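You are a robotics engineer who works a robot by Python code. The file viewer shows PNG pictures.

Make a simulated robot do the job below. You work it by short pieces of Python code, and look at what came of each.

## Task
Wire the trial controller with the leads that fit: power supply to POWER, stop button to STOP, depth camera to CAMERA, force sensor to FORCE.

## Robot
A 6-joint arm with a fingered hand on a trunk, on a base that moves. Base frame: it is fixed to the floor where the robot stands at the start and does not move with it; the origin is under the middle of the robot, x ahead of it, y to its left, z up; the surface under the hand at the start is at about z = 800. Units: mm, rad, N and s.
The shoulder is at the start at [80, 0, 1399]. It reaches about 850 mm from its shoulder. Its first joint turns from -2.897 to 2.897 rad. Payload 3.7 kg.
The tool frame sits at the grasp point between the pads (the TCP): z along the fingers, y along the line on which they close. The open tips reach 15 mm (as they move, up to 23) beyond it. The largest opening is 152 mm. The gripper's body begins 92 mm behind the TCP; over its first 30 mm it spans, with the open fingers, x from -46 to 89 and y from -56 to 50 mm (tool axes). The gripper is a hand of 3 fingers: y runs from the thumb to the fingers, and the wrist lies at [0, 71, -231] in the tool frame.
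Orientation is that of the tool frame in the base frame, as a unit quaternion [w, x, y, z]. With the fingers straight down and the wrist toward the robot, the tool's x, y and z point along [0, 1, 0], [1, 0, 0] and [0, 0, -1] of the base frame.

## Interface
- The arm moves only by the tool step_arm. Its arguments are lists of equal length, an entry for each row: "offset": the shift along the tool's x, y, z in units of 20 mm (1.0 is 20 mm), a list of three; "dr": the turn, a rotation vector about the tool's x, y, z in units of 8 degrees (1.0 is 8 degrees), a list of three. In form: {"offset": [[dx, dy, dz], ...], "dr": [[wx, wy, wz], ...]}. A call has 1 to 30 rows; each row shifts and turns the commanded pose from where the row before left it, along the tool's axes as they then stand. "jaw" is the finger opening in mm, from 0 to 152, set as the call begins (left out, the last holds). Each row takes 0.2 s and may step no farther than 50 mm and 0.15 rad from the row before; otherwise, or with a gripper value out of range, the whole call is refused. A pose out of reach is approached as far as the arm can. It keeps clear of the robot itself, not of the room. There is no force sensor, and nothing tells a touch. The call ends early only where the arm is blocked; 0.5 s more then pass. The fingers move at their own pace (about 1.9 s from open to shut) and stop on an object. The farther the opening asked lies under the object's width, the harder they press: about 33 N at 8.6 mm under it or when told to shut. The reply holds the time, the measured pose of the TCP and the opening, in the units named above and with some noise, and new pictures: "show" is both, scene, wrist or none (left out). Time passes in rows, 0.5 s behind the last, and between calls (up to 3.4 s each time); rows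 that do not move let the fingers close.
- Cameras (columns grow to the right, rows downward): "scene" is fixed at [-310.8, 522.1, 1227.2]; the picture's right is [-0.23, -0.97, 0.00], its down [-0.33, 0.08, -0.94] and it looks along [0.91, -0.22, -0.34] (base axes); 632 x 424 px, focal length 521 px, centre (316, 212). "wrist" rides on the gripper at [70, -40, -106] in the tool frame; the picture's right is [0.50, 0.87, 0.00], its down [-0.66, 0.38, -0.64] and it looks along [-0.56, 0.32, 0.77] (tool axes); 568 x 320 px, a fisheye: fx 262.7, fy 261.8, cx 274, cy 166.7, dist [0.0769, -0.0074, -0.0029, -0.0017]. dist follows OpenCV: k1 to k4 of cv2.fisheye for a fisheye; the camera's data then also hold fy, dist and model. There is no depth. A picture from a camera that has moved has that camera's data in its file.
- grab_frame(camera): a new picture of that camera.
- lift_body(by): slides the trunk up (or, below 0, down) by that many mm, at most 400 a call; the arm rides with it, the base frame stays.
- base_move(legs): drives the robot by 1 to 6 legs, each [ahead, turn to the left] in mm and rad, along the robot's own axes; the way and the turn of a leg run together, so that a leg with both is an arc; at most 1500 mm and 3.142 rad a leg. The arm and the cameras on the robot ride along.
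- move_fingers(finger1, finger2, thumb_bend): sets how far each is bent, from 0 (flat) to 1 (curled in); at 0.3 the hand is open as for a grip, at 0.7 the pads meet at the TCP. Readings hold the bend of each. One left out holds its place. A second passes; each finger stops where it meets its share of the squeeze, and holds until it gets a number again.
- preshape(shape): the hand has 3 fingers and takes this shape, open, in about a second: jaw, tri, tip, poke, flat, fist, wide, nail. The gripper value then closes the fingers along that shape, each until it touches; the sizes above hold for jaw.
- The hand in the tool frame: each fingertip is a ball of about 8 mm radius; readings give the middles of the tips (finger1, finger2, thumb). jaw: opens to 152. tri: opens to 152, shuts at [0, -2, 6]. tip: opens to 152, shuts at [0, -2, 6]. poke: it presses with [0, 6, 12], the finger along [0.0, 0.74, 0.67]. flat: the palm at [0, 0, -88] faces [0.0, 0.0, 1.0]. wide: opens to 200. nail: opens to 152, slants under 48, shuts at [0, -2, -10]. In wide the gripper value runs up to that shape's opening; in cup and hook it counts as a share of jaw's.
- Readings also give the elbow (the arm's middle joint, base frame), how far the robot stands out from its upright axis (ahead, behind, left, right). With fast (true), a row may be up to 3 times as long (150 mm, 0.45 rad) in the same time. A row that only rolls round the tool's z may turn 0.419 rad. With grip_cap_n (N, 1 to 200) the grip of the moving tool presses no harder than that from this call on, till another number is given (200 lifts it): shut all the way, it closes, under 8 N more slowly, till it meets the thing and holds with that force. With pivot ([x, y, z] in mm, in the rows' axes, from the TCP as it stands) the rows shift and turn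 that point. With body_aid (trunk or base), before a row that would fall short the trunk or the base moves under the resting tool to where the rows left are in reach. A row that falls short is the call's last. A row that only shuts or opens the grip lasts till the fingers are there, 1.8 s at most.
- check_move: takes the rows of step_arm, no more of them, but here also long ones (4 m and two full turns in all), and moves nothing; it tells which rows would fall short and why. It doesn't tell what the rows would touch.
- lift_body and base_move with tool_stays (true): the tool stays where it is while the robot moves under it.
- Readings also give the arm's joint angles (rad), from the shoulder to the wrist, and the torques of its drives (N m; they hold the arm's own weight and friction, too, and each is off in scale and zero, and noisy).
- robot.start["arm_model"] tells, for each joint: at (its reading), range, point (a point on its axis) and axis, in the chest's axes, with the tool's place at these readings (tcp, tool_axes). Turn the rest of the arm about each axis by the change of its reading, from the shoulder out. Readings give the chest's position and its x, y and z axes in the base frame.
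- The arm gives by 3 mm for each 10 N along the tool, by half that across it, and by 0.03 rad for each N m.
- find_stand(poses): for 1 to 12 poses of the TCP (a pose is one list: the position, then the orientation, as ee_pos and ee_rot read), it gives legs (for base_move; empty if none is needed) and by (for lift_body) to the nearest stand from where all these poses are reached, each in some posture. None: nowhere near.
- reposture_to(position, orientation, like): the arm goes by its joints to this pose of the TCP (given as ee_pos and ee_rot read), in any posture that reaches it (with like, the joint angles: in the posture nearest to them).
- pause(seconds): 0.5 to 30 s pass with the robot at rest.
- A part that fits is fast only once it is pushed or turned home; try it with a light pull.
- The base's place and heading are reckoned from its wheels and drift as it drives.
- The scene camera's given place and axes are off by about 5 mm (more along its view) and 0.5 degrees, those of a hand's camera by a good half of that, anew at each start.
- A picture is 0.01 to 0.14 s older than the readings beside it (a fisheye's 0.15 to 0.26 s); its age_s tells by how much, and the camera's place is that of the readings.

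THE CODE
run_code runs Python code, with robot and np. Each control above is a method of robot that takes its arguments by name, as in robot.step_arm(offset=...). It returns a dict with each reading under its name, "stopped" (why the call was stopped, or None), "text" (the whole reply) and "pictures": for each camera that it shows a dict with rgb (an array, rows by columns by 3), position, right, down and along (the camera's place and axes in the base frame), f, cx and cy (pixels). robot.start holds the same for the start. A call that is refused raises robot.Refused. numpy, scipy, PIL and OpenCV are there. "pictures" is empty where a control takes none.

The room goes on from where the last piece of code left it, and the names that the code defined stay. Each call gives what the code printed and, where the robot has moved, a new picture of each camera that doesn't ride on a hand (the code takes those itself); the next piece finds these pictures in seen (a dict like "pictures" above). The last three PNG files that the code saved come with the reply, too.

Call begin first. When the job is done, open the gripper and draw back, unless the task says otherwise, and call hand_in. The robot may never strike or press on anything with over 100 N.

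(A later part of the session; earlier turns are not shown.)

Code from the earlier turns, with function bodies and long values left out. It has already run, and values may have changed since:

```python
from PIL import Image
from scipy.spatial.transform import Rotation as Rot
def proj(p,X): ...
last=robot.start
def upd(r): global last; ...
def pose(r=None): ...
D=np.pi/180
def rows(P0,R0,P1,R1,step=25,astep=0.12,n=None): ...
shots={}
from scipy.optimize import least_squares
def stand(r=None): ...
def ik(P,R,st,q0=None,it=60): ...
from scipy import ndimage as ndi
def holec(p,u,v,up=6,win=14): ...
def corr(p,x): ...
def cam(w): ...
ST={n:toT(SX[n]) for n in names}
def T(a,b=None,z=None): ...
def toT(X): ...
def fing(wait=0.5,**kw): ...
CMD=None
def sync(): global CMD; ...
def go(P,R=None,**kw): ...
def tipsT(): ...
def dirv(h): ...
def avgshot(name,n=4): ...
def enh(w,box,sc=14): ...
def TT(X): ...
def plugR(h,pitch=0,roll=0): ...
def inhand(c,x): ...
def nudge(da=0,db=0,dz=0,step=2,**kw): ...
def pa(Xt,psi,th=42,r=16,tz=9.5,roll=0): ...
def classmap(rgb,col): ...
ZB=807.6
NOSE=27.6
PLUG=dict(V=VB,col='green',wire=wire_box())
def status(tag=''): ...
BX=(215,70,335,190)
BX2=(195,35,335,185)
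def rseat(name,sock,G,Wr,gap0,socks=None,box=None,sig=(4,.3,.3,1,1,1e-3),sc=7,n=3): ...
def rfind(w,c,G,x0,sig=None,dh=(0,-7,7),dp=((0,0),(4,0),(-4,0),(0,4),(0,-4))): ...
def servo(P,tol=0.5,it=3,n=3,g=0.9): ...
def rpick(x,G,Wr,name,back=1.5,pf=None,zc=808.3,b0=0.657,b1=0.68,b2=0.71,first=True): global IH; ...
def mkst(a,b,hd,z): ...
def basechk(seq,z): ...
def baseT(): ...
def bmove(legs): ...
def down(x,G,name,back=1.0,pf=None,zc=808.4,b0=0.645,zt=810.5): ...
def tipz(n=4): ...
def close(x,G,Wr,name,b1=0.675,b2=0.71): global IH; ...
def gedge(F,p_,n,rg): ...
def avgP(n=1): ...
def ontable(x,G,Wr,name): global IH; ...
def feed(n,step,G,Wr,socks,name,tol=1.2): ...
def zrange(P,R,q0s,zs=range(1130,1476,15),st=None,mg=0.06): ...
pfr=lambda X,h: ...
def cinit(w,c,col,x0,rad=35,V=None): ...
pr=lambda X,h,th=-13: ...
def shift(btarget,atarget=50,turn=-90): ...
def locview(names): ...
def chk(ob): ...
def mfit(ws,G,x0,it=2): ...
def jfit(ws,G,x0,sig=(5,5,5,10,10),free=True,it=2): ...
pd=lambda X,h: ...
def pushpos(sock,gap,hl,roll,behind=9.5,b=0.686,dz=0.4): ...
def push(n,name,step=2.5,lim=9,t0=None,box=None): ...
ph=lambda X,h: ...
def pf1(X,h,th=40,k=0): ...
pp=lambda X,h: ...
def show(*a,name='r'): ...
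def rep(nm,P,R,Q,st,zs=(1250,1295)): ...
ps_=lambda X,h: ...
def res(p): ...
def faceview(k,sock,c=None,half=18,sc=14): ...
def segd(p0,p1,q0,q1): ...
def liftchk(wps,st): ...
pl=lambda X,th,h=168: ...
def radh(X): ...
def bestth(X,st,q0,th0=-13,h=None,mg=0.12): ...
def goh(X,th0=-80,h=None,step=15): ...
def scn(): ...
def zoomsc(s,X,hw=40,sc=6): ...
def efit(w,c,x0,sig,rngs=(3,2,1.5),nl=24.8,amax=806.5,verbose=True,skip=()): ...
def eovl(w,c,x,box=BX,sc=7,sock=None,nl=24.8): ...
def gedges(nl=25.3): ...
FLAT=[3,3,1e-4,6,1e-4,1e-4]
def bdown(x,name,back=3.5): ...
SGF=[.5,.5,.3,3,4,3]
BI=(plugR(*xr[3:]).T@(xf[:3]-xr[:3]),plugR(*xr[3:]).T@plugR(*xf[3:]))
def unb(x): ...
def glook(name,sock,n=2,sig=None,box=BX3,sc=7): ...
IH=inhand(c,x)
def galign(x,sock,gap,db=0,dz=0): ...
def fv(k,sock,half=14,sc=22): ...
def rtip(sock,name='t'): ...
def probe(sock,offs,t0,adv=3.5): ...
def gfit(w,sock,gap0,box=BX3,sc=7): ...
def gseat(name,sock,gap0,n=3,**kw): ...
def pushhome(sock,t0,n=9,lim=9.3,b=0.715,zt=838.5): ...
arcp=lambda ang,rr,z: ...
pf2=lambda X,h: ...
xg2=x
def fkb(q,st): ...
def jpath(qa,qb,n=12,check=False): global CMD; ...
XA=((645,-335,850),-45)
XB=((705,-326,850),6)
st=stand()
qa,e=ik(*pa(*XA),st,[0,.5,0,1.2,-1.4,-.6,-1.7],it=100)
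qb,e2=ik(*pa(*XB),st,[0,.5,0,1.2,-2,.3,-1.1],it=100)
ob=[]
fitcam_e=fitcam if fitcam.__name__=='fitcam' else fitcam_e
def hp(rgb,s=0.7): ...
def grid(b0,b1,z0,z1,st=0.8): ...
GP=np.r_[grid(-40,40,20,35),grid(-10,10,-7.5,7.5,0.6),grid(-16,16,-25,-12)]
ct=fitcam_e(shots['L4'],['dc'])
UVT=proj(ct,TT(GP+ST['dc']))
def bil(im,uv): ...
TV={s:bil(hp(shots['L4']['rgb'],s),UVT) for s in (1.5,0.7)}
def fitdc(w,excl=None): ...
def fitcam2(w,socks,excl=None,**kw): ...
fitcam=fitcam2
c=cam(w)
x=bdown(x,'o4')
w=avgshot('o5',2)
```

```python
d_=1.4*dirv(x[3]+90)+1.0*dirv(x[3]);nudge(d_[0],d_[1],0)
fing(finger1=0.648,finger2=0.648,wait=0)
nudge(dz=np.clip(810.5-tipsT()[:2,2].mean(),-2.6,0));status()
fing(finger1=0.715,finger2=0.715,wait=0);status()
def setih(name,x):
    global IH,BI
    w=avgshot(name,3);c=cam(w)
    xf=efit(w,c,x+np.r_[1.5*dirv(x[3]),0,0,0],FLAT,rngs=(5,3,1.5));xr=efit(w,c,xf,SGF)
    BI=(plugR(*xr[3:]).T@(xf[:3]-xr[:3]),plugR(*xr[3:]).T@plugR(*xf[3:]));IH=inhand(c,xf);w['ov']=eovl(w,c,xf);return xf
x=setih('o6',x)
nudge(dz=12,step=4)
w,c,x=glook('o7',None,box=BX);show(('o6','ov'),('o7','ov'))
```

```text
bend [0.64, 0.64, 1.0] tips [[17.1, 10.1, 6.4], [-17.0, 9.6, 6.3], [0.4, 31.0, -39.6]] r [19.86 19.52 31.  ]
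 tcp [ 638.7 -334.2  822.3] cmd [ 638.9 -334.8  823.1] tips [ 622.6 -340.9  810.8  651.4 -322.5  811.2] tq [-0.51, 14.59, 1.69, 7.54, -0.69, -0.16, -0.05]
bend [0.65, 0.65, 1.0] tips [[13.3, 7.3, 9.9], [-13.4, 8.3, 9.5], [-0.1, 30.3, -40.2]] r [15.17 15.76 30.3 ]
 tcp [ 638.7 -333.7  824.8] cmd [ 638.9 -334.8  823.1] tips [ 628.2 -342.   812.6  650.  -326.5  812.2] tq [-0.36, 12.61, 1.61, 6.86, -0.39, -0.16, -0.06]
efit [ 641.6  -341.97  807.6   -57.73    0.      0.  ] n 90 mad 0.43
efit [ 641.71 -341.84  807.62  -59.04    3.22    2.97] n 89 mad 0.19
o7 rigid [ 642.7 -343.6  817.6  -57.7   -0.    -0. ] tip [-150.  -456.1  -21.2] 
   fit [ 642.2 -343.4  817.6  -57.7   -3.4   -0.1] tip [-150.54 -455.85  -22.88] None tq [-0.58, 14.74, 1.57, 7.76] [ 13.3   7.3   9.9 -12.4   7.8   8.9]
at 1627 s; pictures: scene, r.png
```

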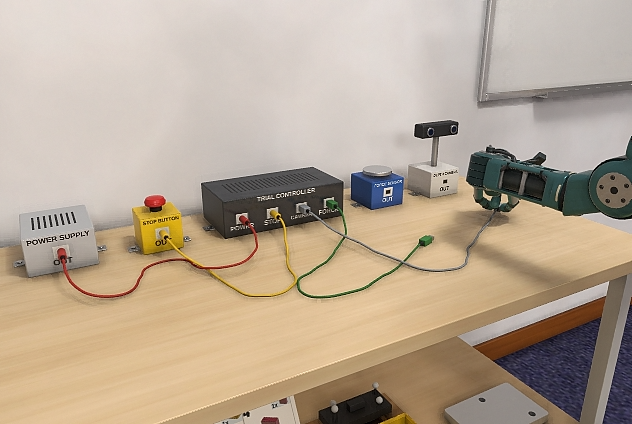

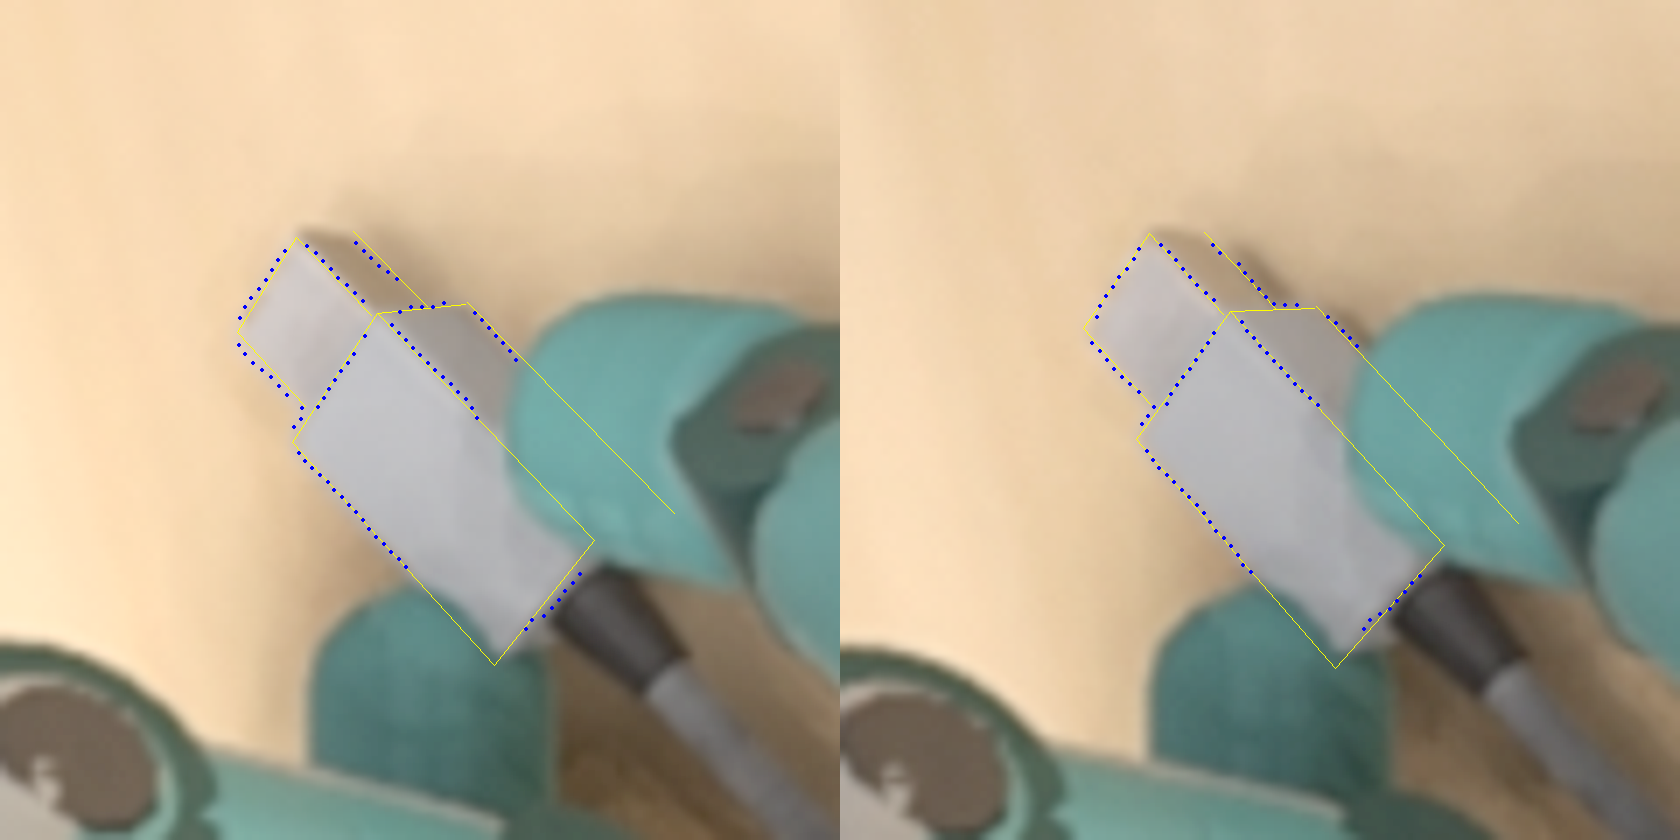

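```python
nudge(dz=-10.5,step=3);status()
fing(finger1=0.635,finger2=0.635,wait=0);status()
w=avgshot('o8',2);c=cam(w);x=efit(w,c,np.r_[x[:2],ZB,x[3],0,0],FLAT,rngs=(5,3,1.5));w['ov']=eovl(w,c,x)
def rel(x): return np.array([[(t-x[:3])@dirv(x[3]),(t-x[:3])@dirv(x[3]+90)] for t in tipsT()[:2]])
r_=rel(x).mean(0);print(r_)
d_=(-6.8-r_[0])*dirv(x[3])-r_[1]*dirv(x[3]+90);nudge(d_[0],d_[1],0)
fing(finger1=0.648,finger2=0.648,wait=0);status()
for k in range(3):
    e=810.2-tipsT()[:2,2].mean()
    if abs(e)<0.35: break
    nudge(dz=np.clip(e,-2,2));status()
print(rel(x))
w=avgshot('o9',2);w['pl']=enh(w,BX,7);show(('o9','pl'),('i2','pl'))
```

```text
tcp [ 638.5 -334.9  825.6] cmd [ 638.9 -334.8  824.6] tips [ 628.  -343.2  813.4  648.9 -328.2  813.7] tq [-0.44, 14.3, 1.45, 7.24, -0.59, -0.07, 0.07]
bend [0.63, 0.63, 1.0] tips [[18.1, 9.9, 6.2], [-18.1, 11.0, 7.4], [-0.1, 30.2, -40.5]] r [20.63 21.18 30.2 ]
 tcp [ 638.6 -334.9  825.2] cmd [ 638.9 -334.8  824.6] tips [ 621.6 -342.1  814.   651.9 -322.3  812.3] tq [-0.91, 14.38, 1.39, 7.96, -0.7, -0.06, -0.03]
efit [ 642.03 -343.5   807.6   -58.42    0.      0.  ] n 122 mad 0.52
[-12.56   1.99]
bend [0.64, 0.64, 1.0] tips [[16.9, 9.9, 7.0], [-16.7, 9.5, 7.0], [-0.2, 29.5, -40.2]] r [19.59 19.21 29.5 ]
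 tcp [ 639.9 -341.5  824.6] cmd [ 640.3 -340.7  824.6] tips [ 624.3 -348.6  812.8  652.6 -330.4  813. ] tq [-0.8, 14.37, 1.34, 7.83, -0.69, -0.09, -0.03]
 tcp [ 641.  -341.1  822. ] cmd [ 640.3 -340.7  822.6] tips [ 625.4 -348.1  810.2  653.7 -330.   810.4] tq [-0.84, 14.76, 1.6, 7.36, -0.79, -0.04, 0.0]
[[ -4.79 -16.58]
 [ -5.39  17.01]]
at 1633 s; pictures: scene, r.png
```

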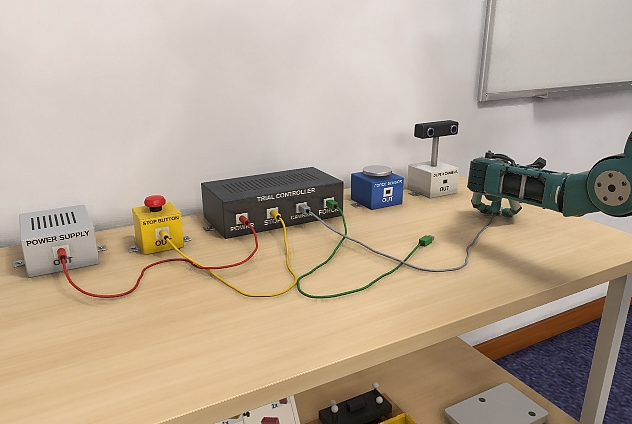

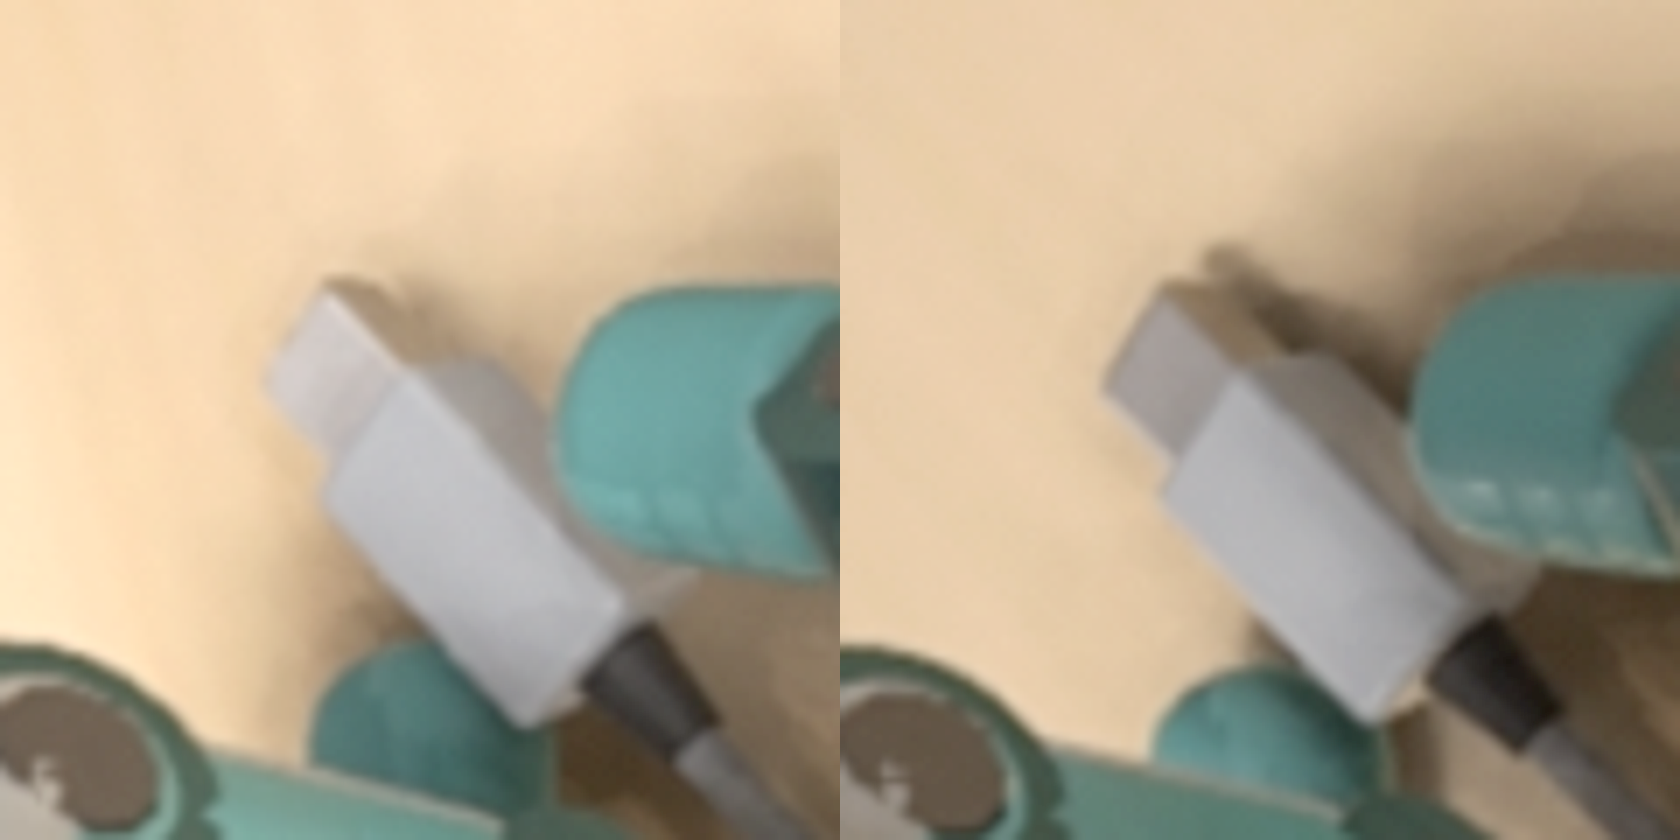

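```python
status()
print(x)
print(XA,XB,qa,qb,BX)
```

```text
tcp [ 641.  -341.1  822. ] cmd [ 640.3 -340.7  822.6] tips [ 625.4 -348.1  810.2  653.7 -330.   810.4] tq [-0.55, 14.42, 1.24, 7.44, -0.71, -0.13, -0.03]
[ 642.03 -343.5   807.6   -58.42    0.      0.  ]
((645, -335, 850), -45) ((705, -326, 850), 6) [-0.01  0.22  0.    1.5  -1.25 -0.85 -1.89] [ 0.4   0.31  0.    1.36 -2.02  0.55 -1.14] (215, 70, 335, 190)
at 1633 s; pictures: none, as the robot has not moved
```

```python
fing(finger1=0.715,finger2=0.715)
status()
x=setih('o10',x);print(x)
nudge(dz=12)
w,c,xx=glook('o11',None,box=BX)
show([shots['o10']['ov'],w['ov']]) if False else None
```

```text
bend [0.65, 0.65, 1.0] tips [[14.3, 8.4, 10.2], [-13.2, 7.7, 9.3], [0.8, 29.2, -39.8]] r [16.58 15.28 29.21]
 tcp [ 641.4 -340.8  824.8] cmd [ 640.3 -340.7  822.6] tips [ 629.7 -349.1  811.6  652.7 -334.   812.7] tq [-0.21, 12.85, 1.47, 6.67, -0.39, -0.1, -0.03]
efit [ 643.7  -346.99  807.6   -59.73    0.      0.  ] n 81 mad 0.49
efit [ 643.84 -346.8   807.76  -60.67    2.78    4.88] n 87 mad 0.22
[ 643.7  -346.99  807.6   -59.73    0.      0.  ]
o11 rigid [ 642.6 -348.3  817.7  -59.6   -0.2    0.1] tip [-150.9 -461.3  -21.3] 
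   fit [ 642.2 -348.   817.5  -59.6   -2.    -0.7] tip [-151.23 -461.01  -22.33] None tq [-0.62, 14.36, 1.83, 7.58] [ 14.3   8.4  10.2 -14.1   8.3   9. ]
at 1637 s; pictures: scene
```

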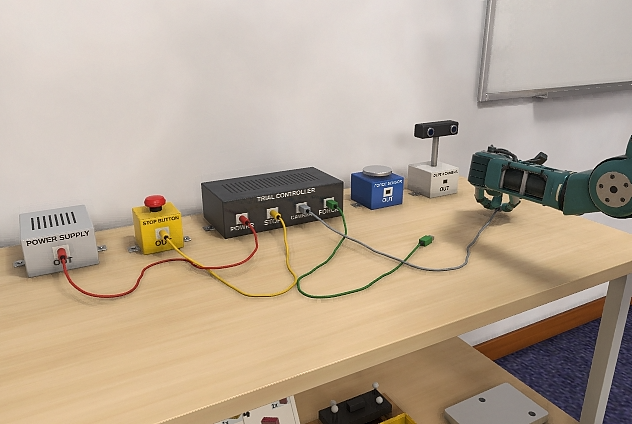

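```python
show(('o10','ov'),('o11','ov'))
print(rel(xx))
```

```text
[[ -4.53 -12.82]
 [ -6.67  15.56]]
at 1637 s; pictures: r.png
```

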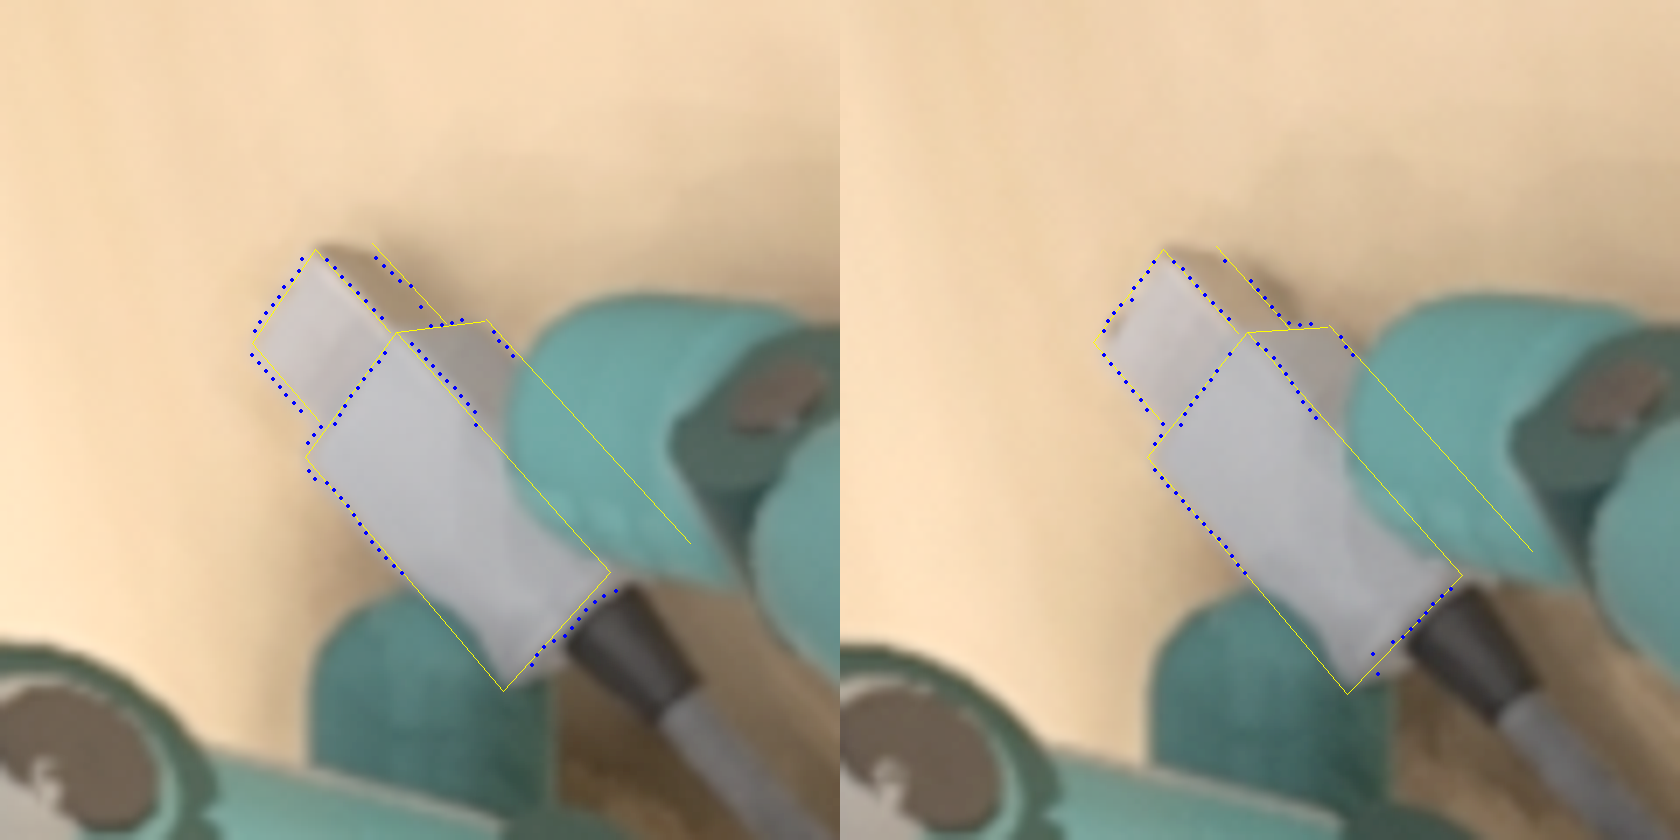

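```python
go(*pa(*XA),free=False)
w,c,xx=glook('o12',None,box=BX)
jpath(qa,qb,check=True)
print(last['joint angles'])
```

```text
at [ 643.5 -334.2  862.4] err [-1.2  0.5 -0. ] aerr [0.  0.2 0.3] q [-0.01  0.22  0.    1.5  -1.25 -0.85 -1.9 ]
o12 rigid [ 647.7 -340.   846.2  -47.7   -0.3   -0.1] tip [-141.1 -449.6    7.2] 
   fit [ 647.2 -339.8  846.1  -47.8   -2.    -1.8] tip [-141.64 -449.38    6.3 ] None tq [-0.72, 13.89, 1.44, 8.01] [ 14.3   8.4  10.2 -14.1   8.3   9. ]
every row is in reach
fingertips at the last pose, as now bent (base frame): [[782.0, -151.0, 849.0], [772.0, -125.0, 850.0], [731.0, -155.0, 872.0]]
[-0.012, 0.216, 0.0, 1.496, -1.25, -0.852, -1.895]
at 1638 s; pictures: scene
```

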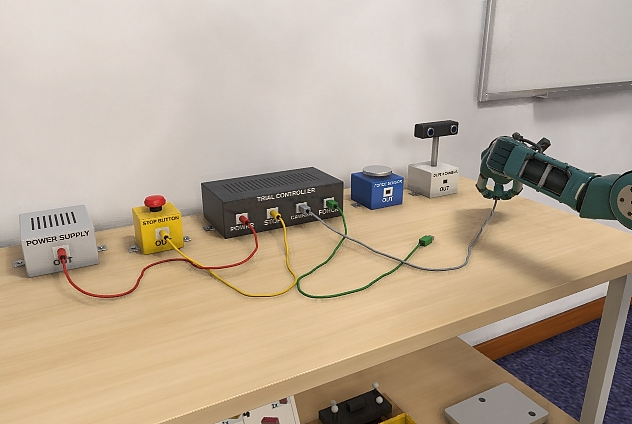

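```python
jpath(qa,qb)
w,c,xx=glook('o13',None,box=BX)
show(('o13','ov'))
Image.fromarray(w['rgb']).resize((1136,640)).save('w.png')
```

```text
stopped None [] q [0.398, 0.311, 0.0, 1.356, -2.014, 0.548, -1.138] err [-1.   0.3  0.5] [ 0.1  0.  -0. ] trunk 1309.7
o13 rigid [ 711.  -326.5  845.6    3.1   -0.1    0.2] tip [ -68.8 -414.2    6.7] 
   fit [ 710.9 -326.9  845.6    3.1   -0.9   -6.6] tip [ -68.93 -414.61    6.28] None tq [-0.76, 14.91, 1.6, 8.22] [ 14.3   8.4  10.2 -14.1   8.3   9. ]
at 1642 s; pictures: scene, r.png, w.png
```

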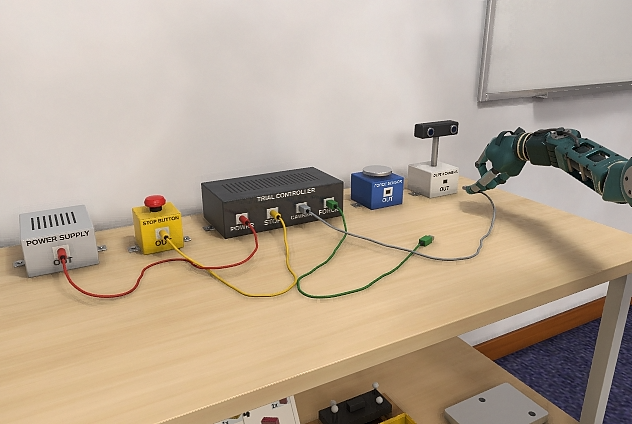

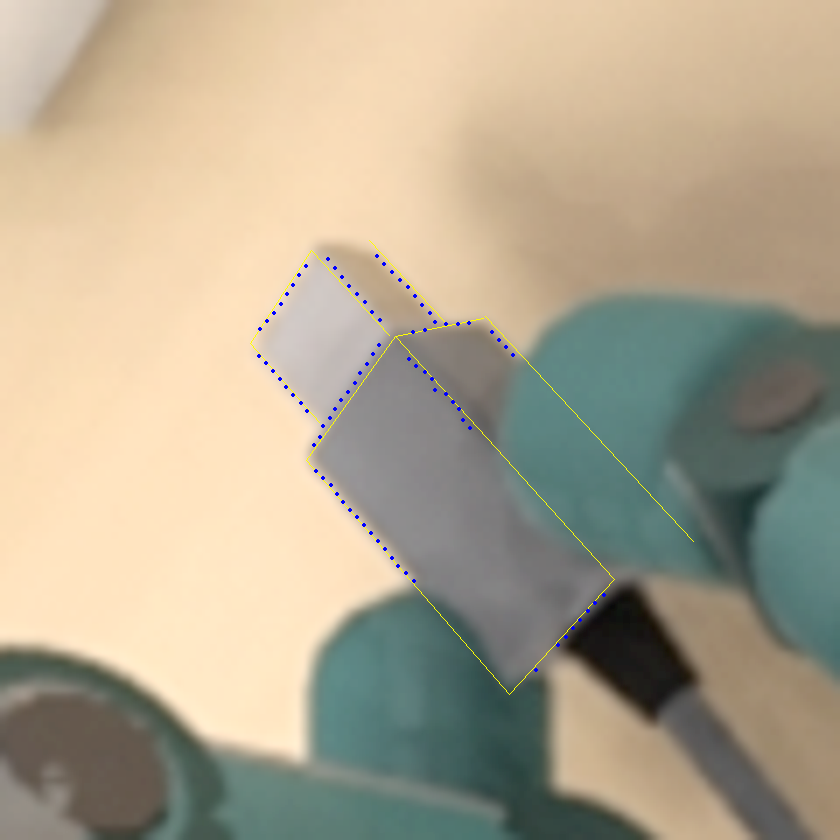

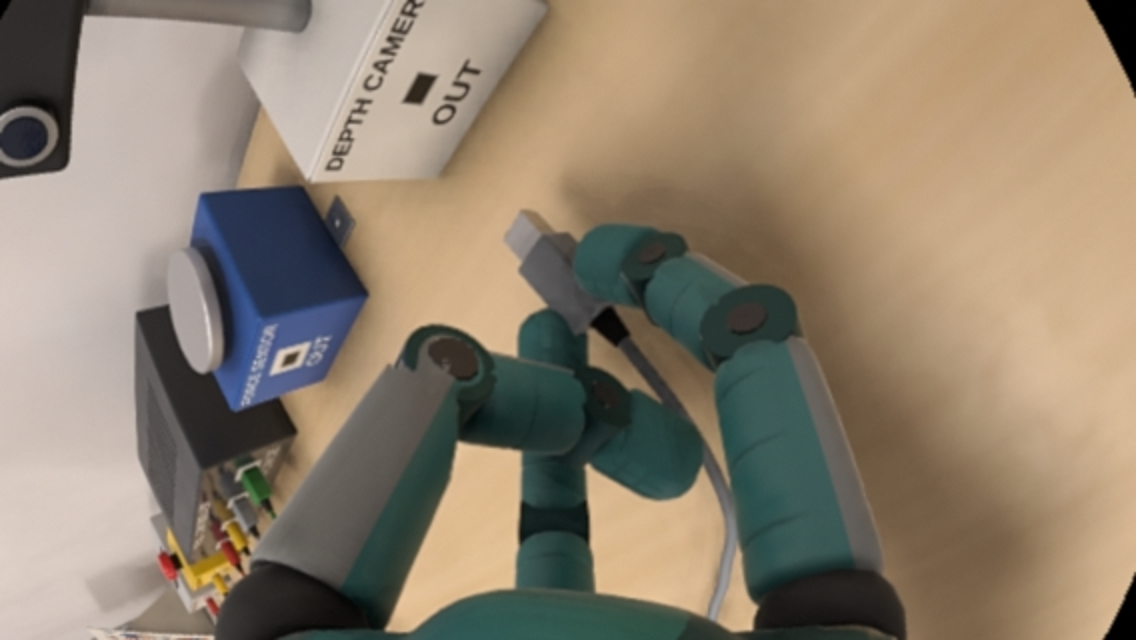

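```python
go(*pa((752,-325.7,843),2.9),free=False,step=8)
w,c,xx=glook('o14','dc',n=3)
show(('o14','ov'),('o14','pl'))
Image.fromarray(w['rgb']).resize((1136,640)).save('w.png')
```

```text
at [ 753.3 -325.7  855.2] err [ 1.7  0.  -0.2] aerr [0.3 0.3 0.1] q [ 0.33  0.45  0.    1.11 -1.91  0.4  -1.26]
o14 rigid [ 758.6 -326.7  838.8    0.1   -0.3    0.2] tip [-21.2  -0.9  -0.2] 
   fit [ 758.8 -327.1  838.7   -1.4    1.3   -7.1] tip [-21.    -2.11   0.48] (3401, 0.039, array([-0.47,  0.13, -0.31])) tq [-0.65, 16.99, 1.49, 8.3] [ 14.3   8.4  10.2 -14.1   8.3   9. ]
at 1644 s; pictures: scene, r.png, w.png
```

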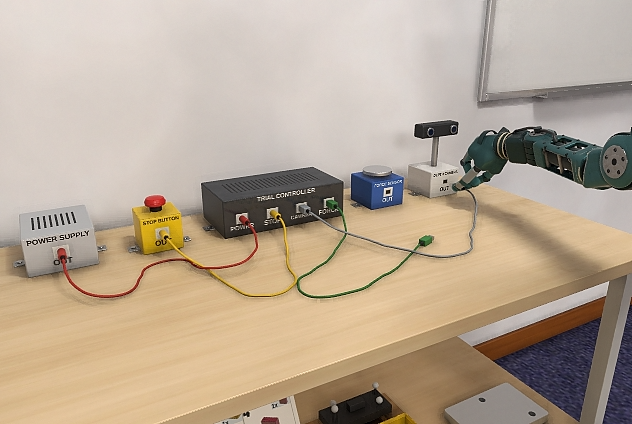

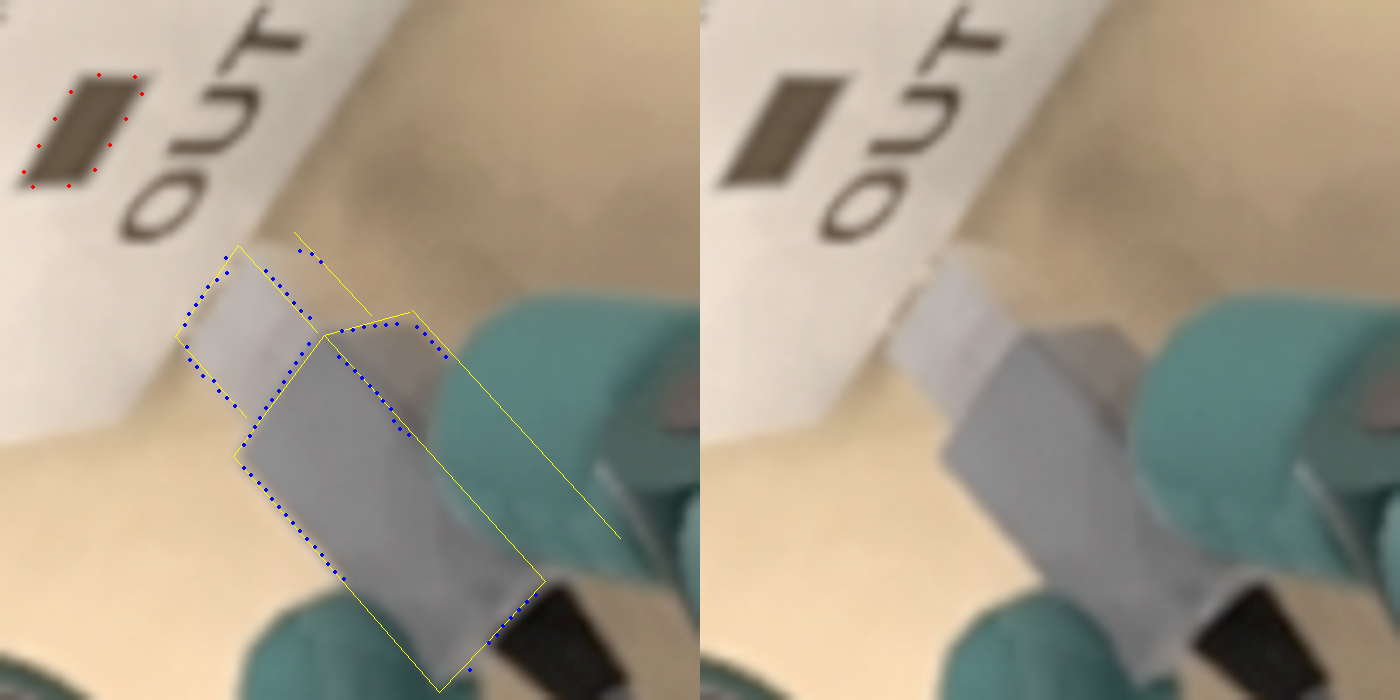

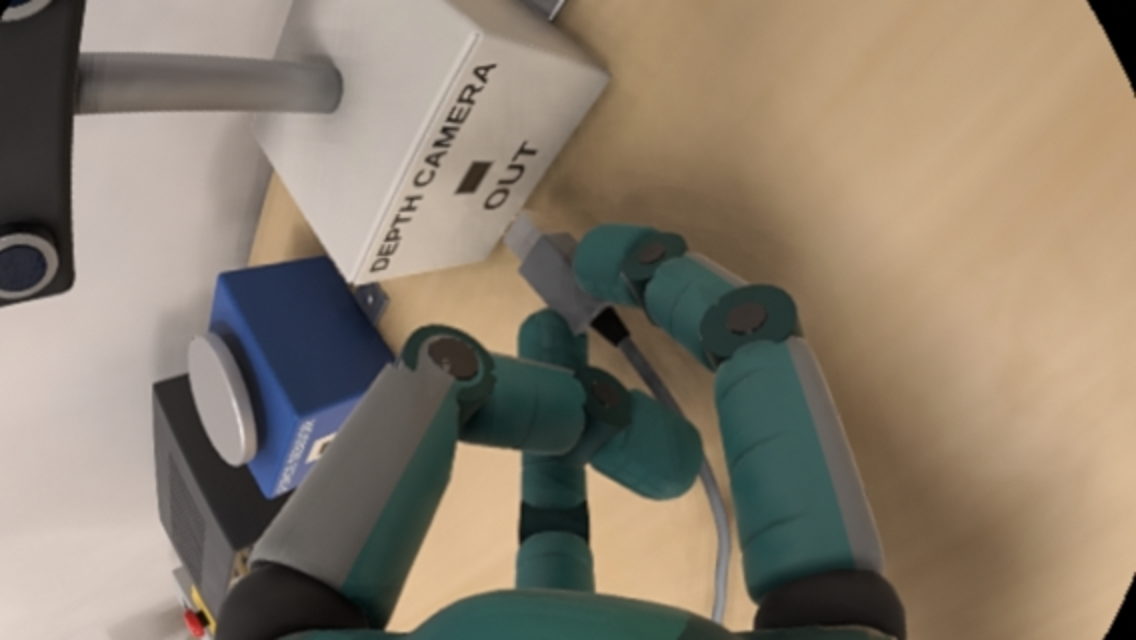

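```python
t=rtip('dc');print(t)
nudge(-5-t[0],-0.4-t[1],1.9-t[2],step=4)
for i in range(2):
    t=rtip('dc');print(t)
    nudge(0.9*(-2.5-t[0]),0.9*(-0.4-t[1]),0.9*(1.9-t[2]))
t=rtip('dc','o15');print(t);status()
shots['o15']['fv']=fv('o15','dc')
show(('o15','pl'),('o15','fv'))
Image.fromarray(shots['o15']['rgb']).resize((1136,640)).save('w.png')
```

```text
[-21.24  -0.95  -0.24]
[-5.02 -1.    1.36]
[-3.26 -0.63  1.86]
[-2.69  0.27  1.76]
 tcp [ 771.  -324.6  857.9] cmd [ 770.8 -324.4  858.1] tips [ 772.3 -338.8  844.7  770.1 -310.5  845.7] tq [-0.38, 18.19, 1.54, 8.27, 0.42, -0.34, -0.03]
at 1648 s; pictures: scene, r.png, w.png
```

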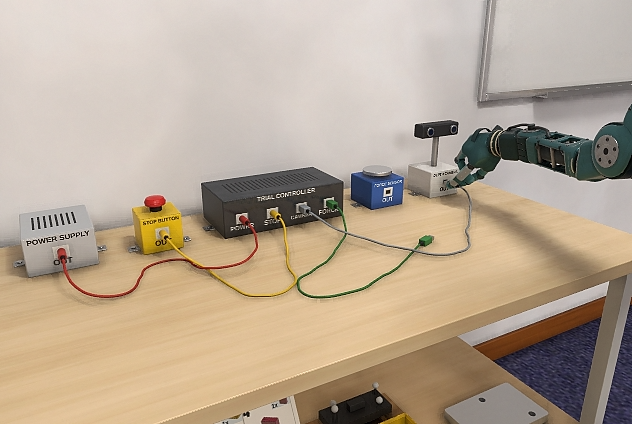

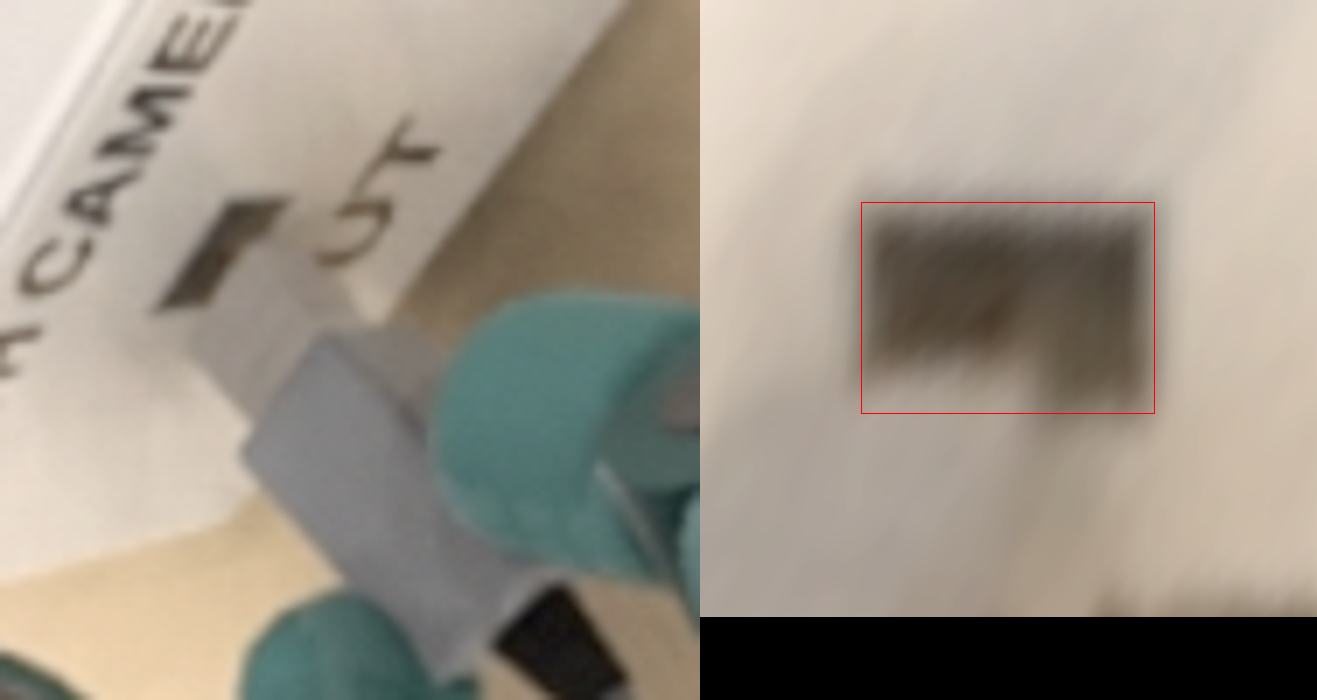

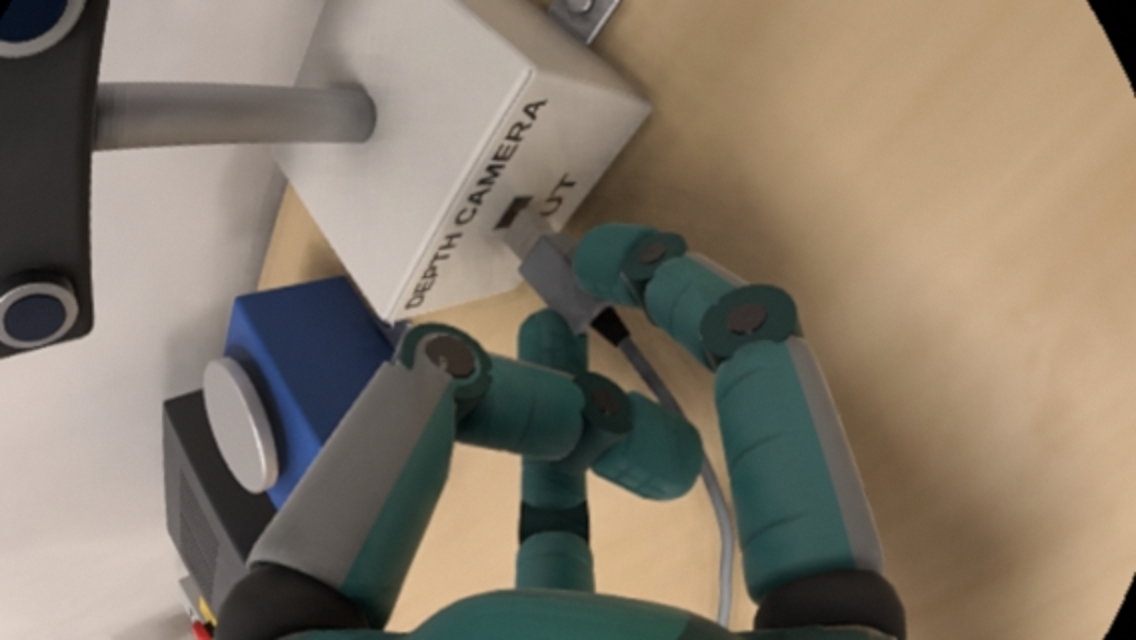

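```python
nudge(0,-0.5,0.1)
t0=last['joint torques'][1]
for i in range(3):
    nudge(1.6)
    t=rtip('dc','p%d'%i);print(t.round(2),'dT',round(last['joint torques'][1]-t0,2),last['joint torques'])
    shots['p%d'%i]['fv']=fv('p%d'%i,'dc')
    if last['joint torques'][1]-t0>3: break
show(*[('p%d'%k,'fv') for k in range(i+1)])
show(('p%d'%i,'pl'),name='s')
```

```text
[-0.26  0.02  2.62] dT -0.34 [-0.56, 17.91, 1.49, 8.36, 0.38, -0.32, -0.04]
[ 0.09 -0.72  2.46] dT 1.44 [-0.6, 19.69, 1.21, 8.51, 0.41, -0.42, -0.06]
[ 0.78 -1.11  2.28] dT 2.57 [-1.39, 20.82, 1.56, 8.78, 0.47, -0.43, 0.01]
at 1652 s; pictures: scene, r.png, s.png
```

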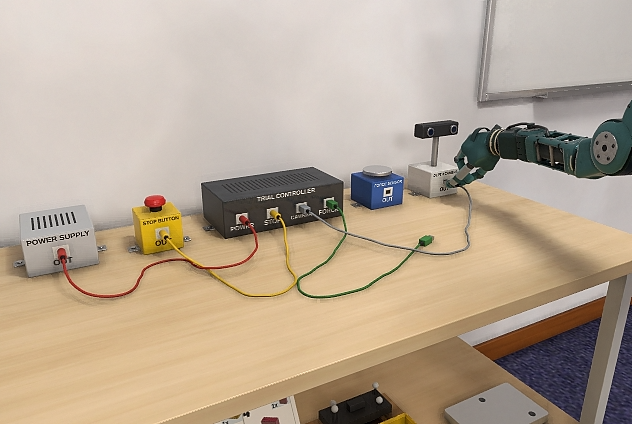

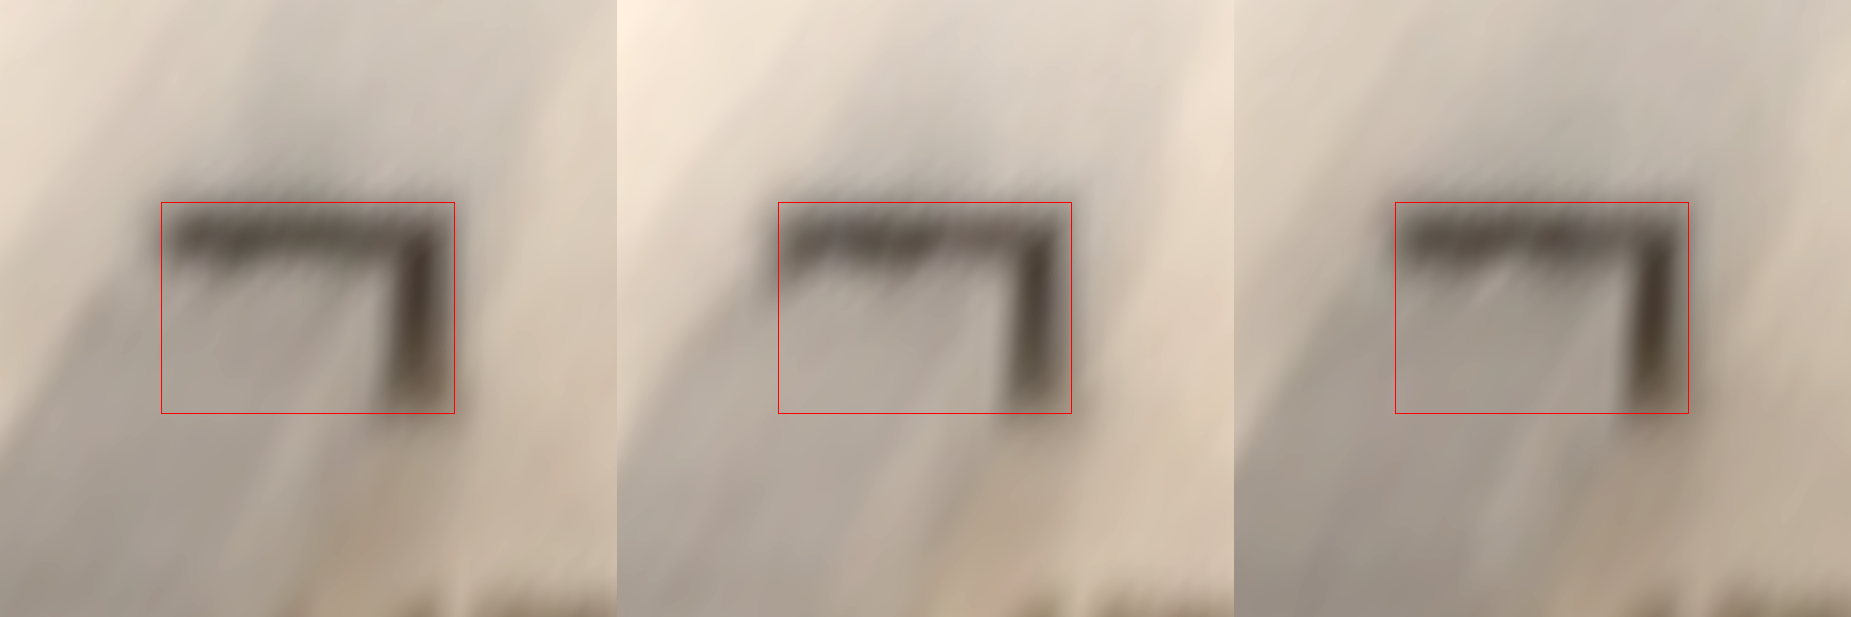

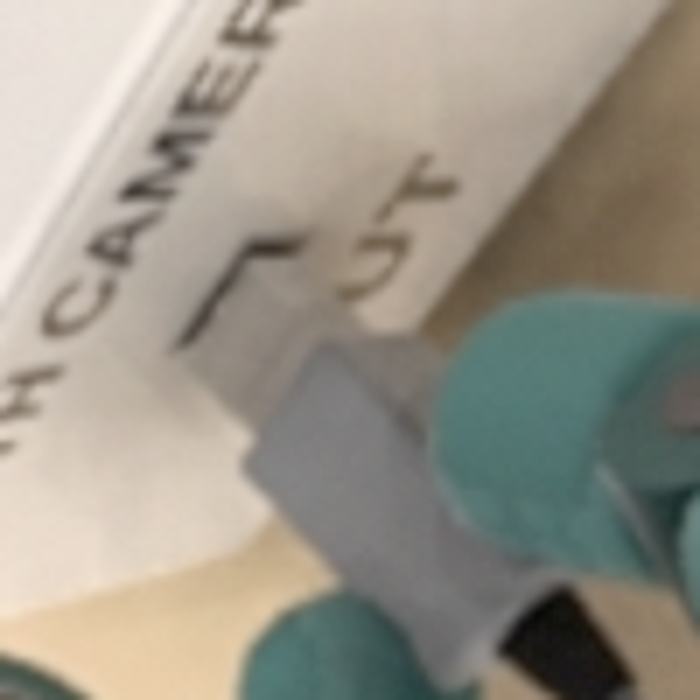

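```python
nudge(-3.6)
t=rtip('dc','p3');print(t,last['joint torques'])
print(list(shots.keys())[-70:])
show(('o15','pl'),('p3','pl'))
```

```text
[-0.5  -0.24  2.09] [-0.19, 18.13, 1.33, 8.0, 0.4, -0.29, -0.04]
['th90', 'th86', 'th83', 'th80', 'th77', 'a1b', 'p1b', 'p2', 'p3', 'p4', 'h7', 'L0', 'L1', 'b0', 'c4', 'c5', 'c6', 'c7', 'c8', 'c9', 'd0', 'e862', 'e960', 'e1100', 'e1250', 'd2', 'd3', 'd5', 'q0', 'q1', 'q2', 'q3', 'q4', 'q5', 'i0', 'j0', 'j4', 'k0', 'k3', 't', 'pr0', 'm0', 'm1', 'm2', 'm3', 'm4', 'm5', 'n0', 'n2', 'n3', 'n4', 'n5', 'L2', 'o0', 'o2', 'L3', 'L4', 'o3', 'o4', 'o5', 'o6', 'o7', 'o8', 'o9', 'o10', 'o11', 'o12', 'o13', 'o14', 'o15']
at 1654 s; pictures: scene, r.png
```

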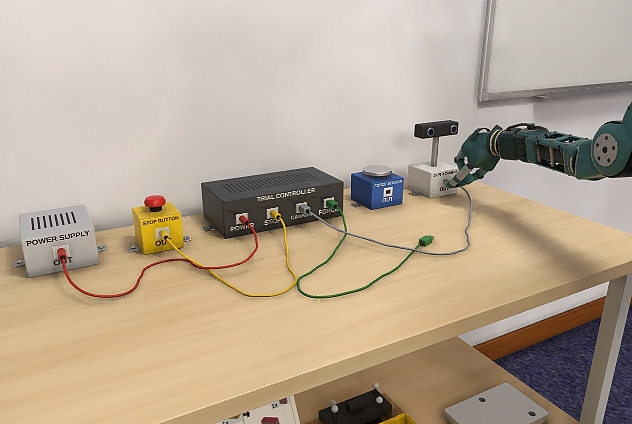

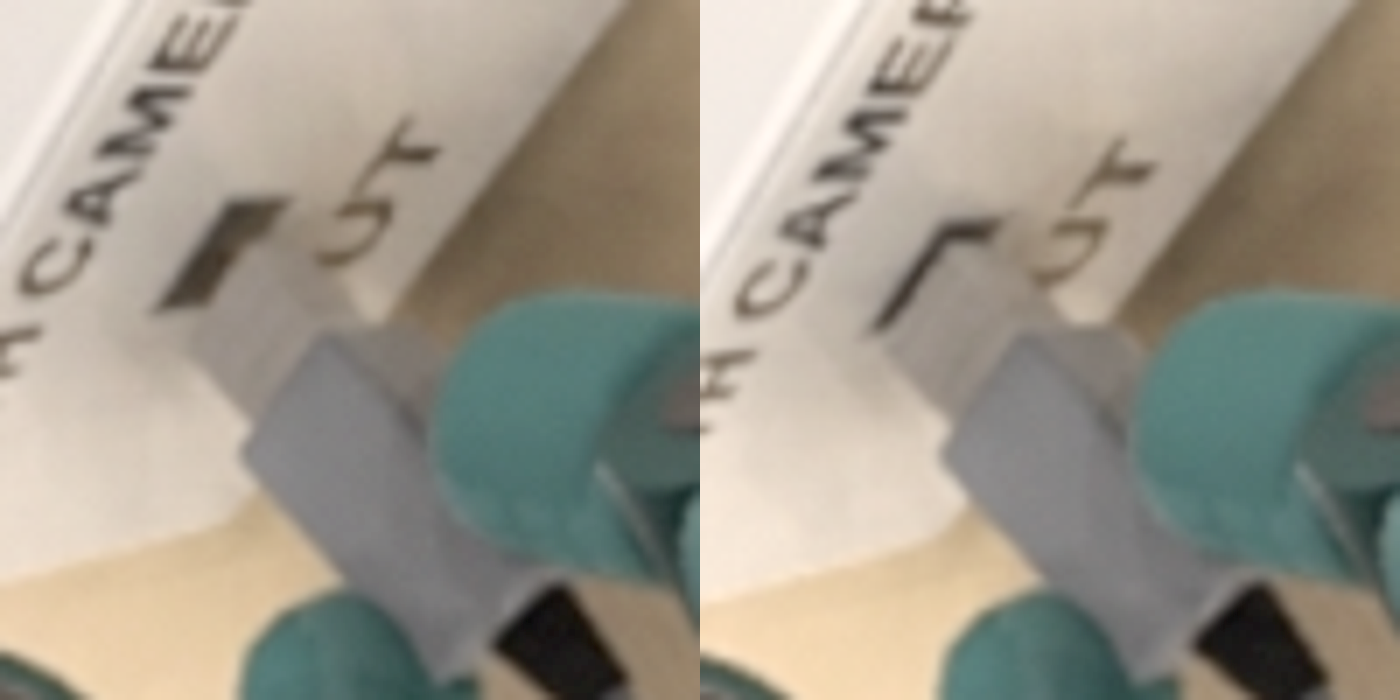

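```python
for k in ['k3','pr0']:
    shots[k]['fv']=fv(k,'cam')
show(('k3','fv'),('pr0','fv'),('p1','fv'))
show(('k3','pl'),('pr0','pl'),name='s')
print(PLUG['wire'][12:], NOSE)
```

```text
[(array([13.7 ,  5.85,  4.  ]), array([13.7 , -5.85,  4.  ])), (array([25.4 ,  5.85,  4.  ]), array([25.4 , -5.85,  4.  ])), (array([13.7 ,  5.85,  4.  ]), array([25.4 ,  5.85,  4.  ])), (array([13.7 , -5.85,  4.  ]), array([13.7 , -5.85, -4.  ])), (array([25.4 , -5.85,  4.  ]), array([25.4 , -5.85, -4.  ])), (array([13.7 , -5.85,  4.  ]), array([25.4 , -5.85,  4.  ])), (array([13.7 , -5.85, -4.  ]), array([13.7 ,  5.85, -4.  ])), (array([25.4 , -5.85, -4.  ]), array([25.4 ,  5.85, -4.  ])), (array([13.7 , -5.85, -4.  ]), array([25.4 , -5.85, -4.  ])), (array([13.7 ,  5.85, -4.  ]), array([13.7 ,  5.85,  4.  ])), (array([25.4 ,  5.85, -4.  ]), array([25.4 ,  5.85,  4.  ])), (array([13.7 ,  5.85, -4.  ]), array([25.4 ,  5.85, -4.  ])), (array([25.4 ,  5.85,  4.  ]), array([25.4 , -5.85,  4.  ])), (array([27.6 ,  4.85,  3.  ]), array([27.6 , -4.85,  3.  ])), (array([25.4 ,  5.85,  4.  ]), array([27.6 ,  4.85,  3.  ])), (array([25.4 , -5.85,  4.  ]), array([25.4 , -5.85, -4.  ])), (array([27.6 , -4.85,  3.  ]), array([27.6 , -4.85, -3.  ])), (array([25.4 , -5.85,  4.  ]), array([27.6 , -4.85,  3.  ])), (array([25.4 , -5.85, -4.  ]), array([25.4 ,  5.85, -4.  ])), (array([27.6 , -4.85, -3.  ]), array([27.6 ,  4.85, -3.  ])), (array([25.4 , -5.85, -4.  ]), array([27.6 , -4.85, -3.  ])), (array([25.4 ,  5.85, -4.  ]), array([25.4 ,  5.85,  4.  ])), (array([27.6 ,  4.85, -3.  ]), array([27.6 ,  4.85,  3.  ])), (array([25.4 ,  5.85, -4.  ]), array([27.6 ,  4.85, -3.  ]))] 27.6
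at 1654 s; pictures: r.png, s.png
```

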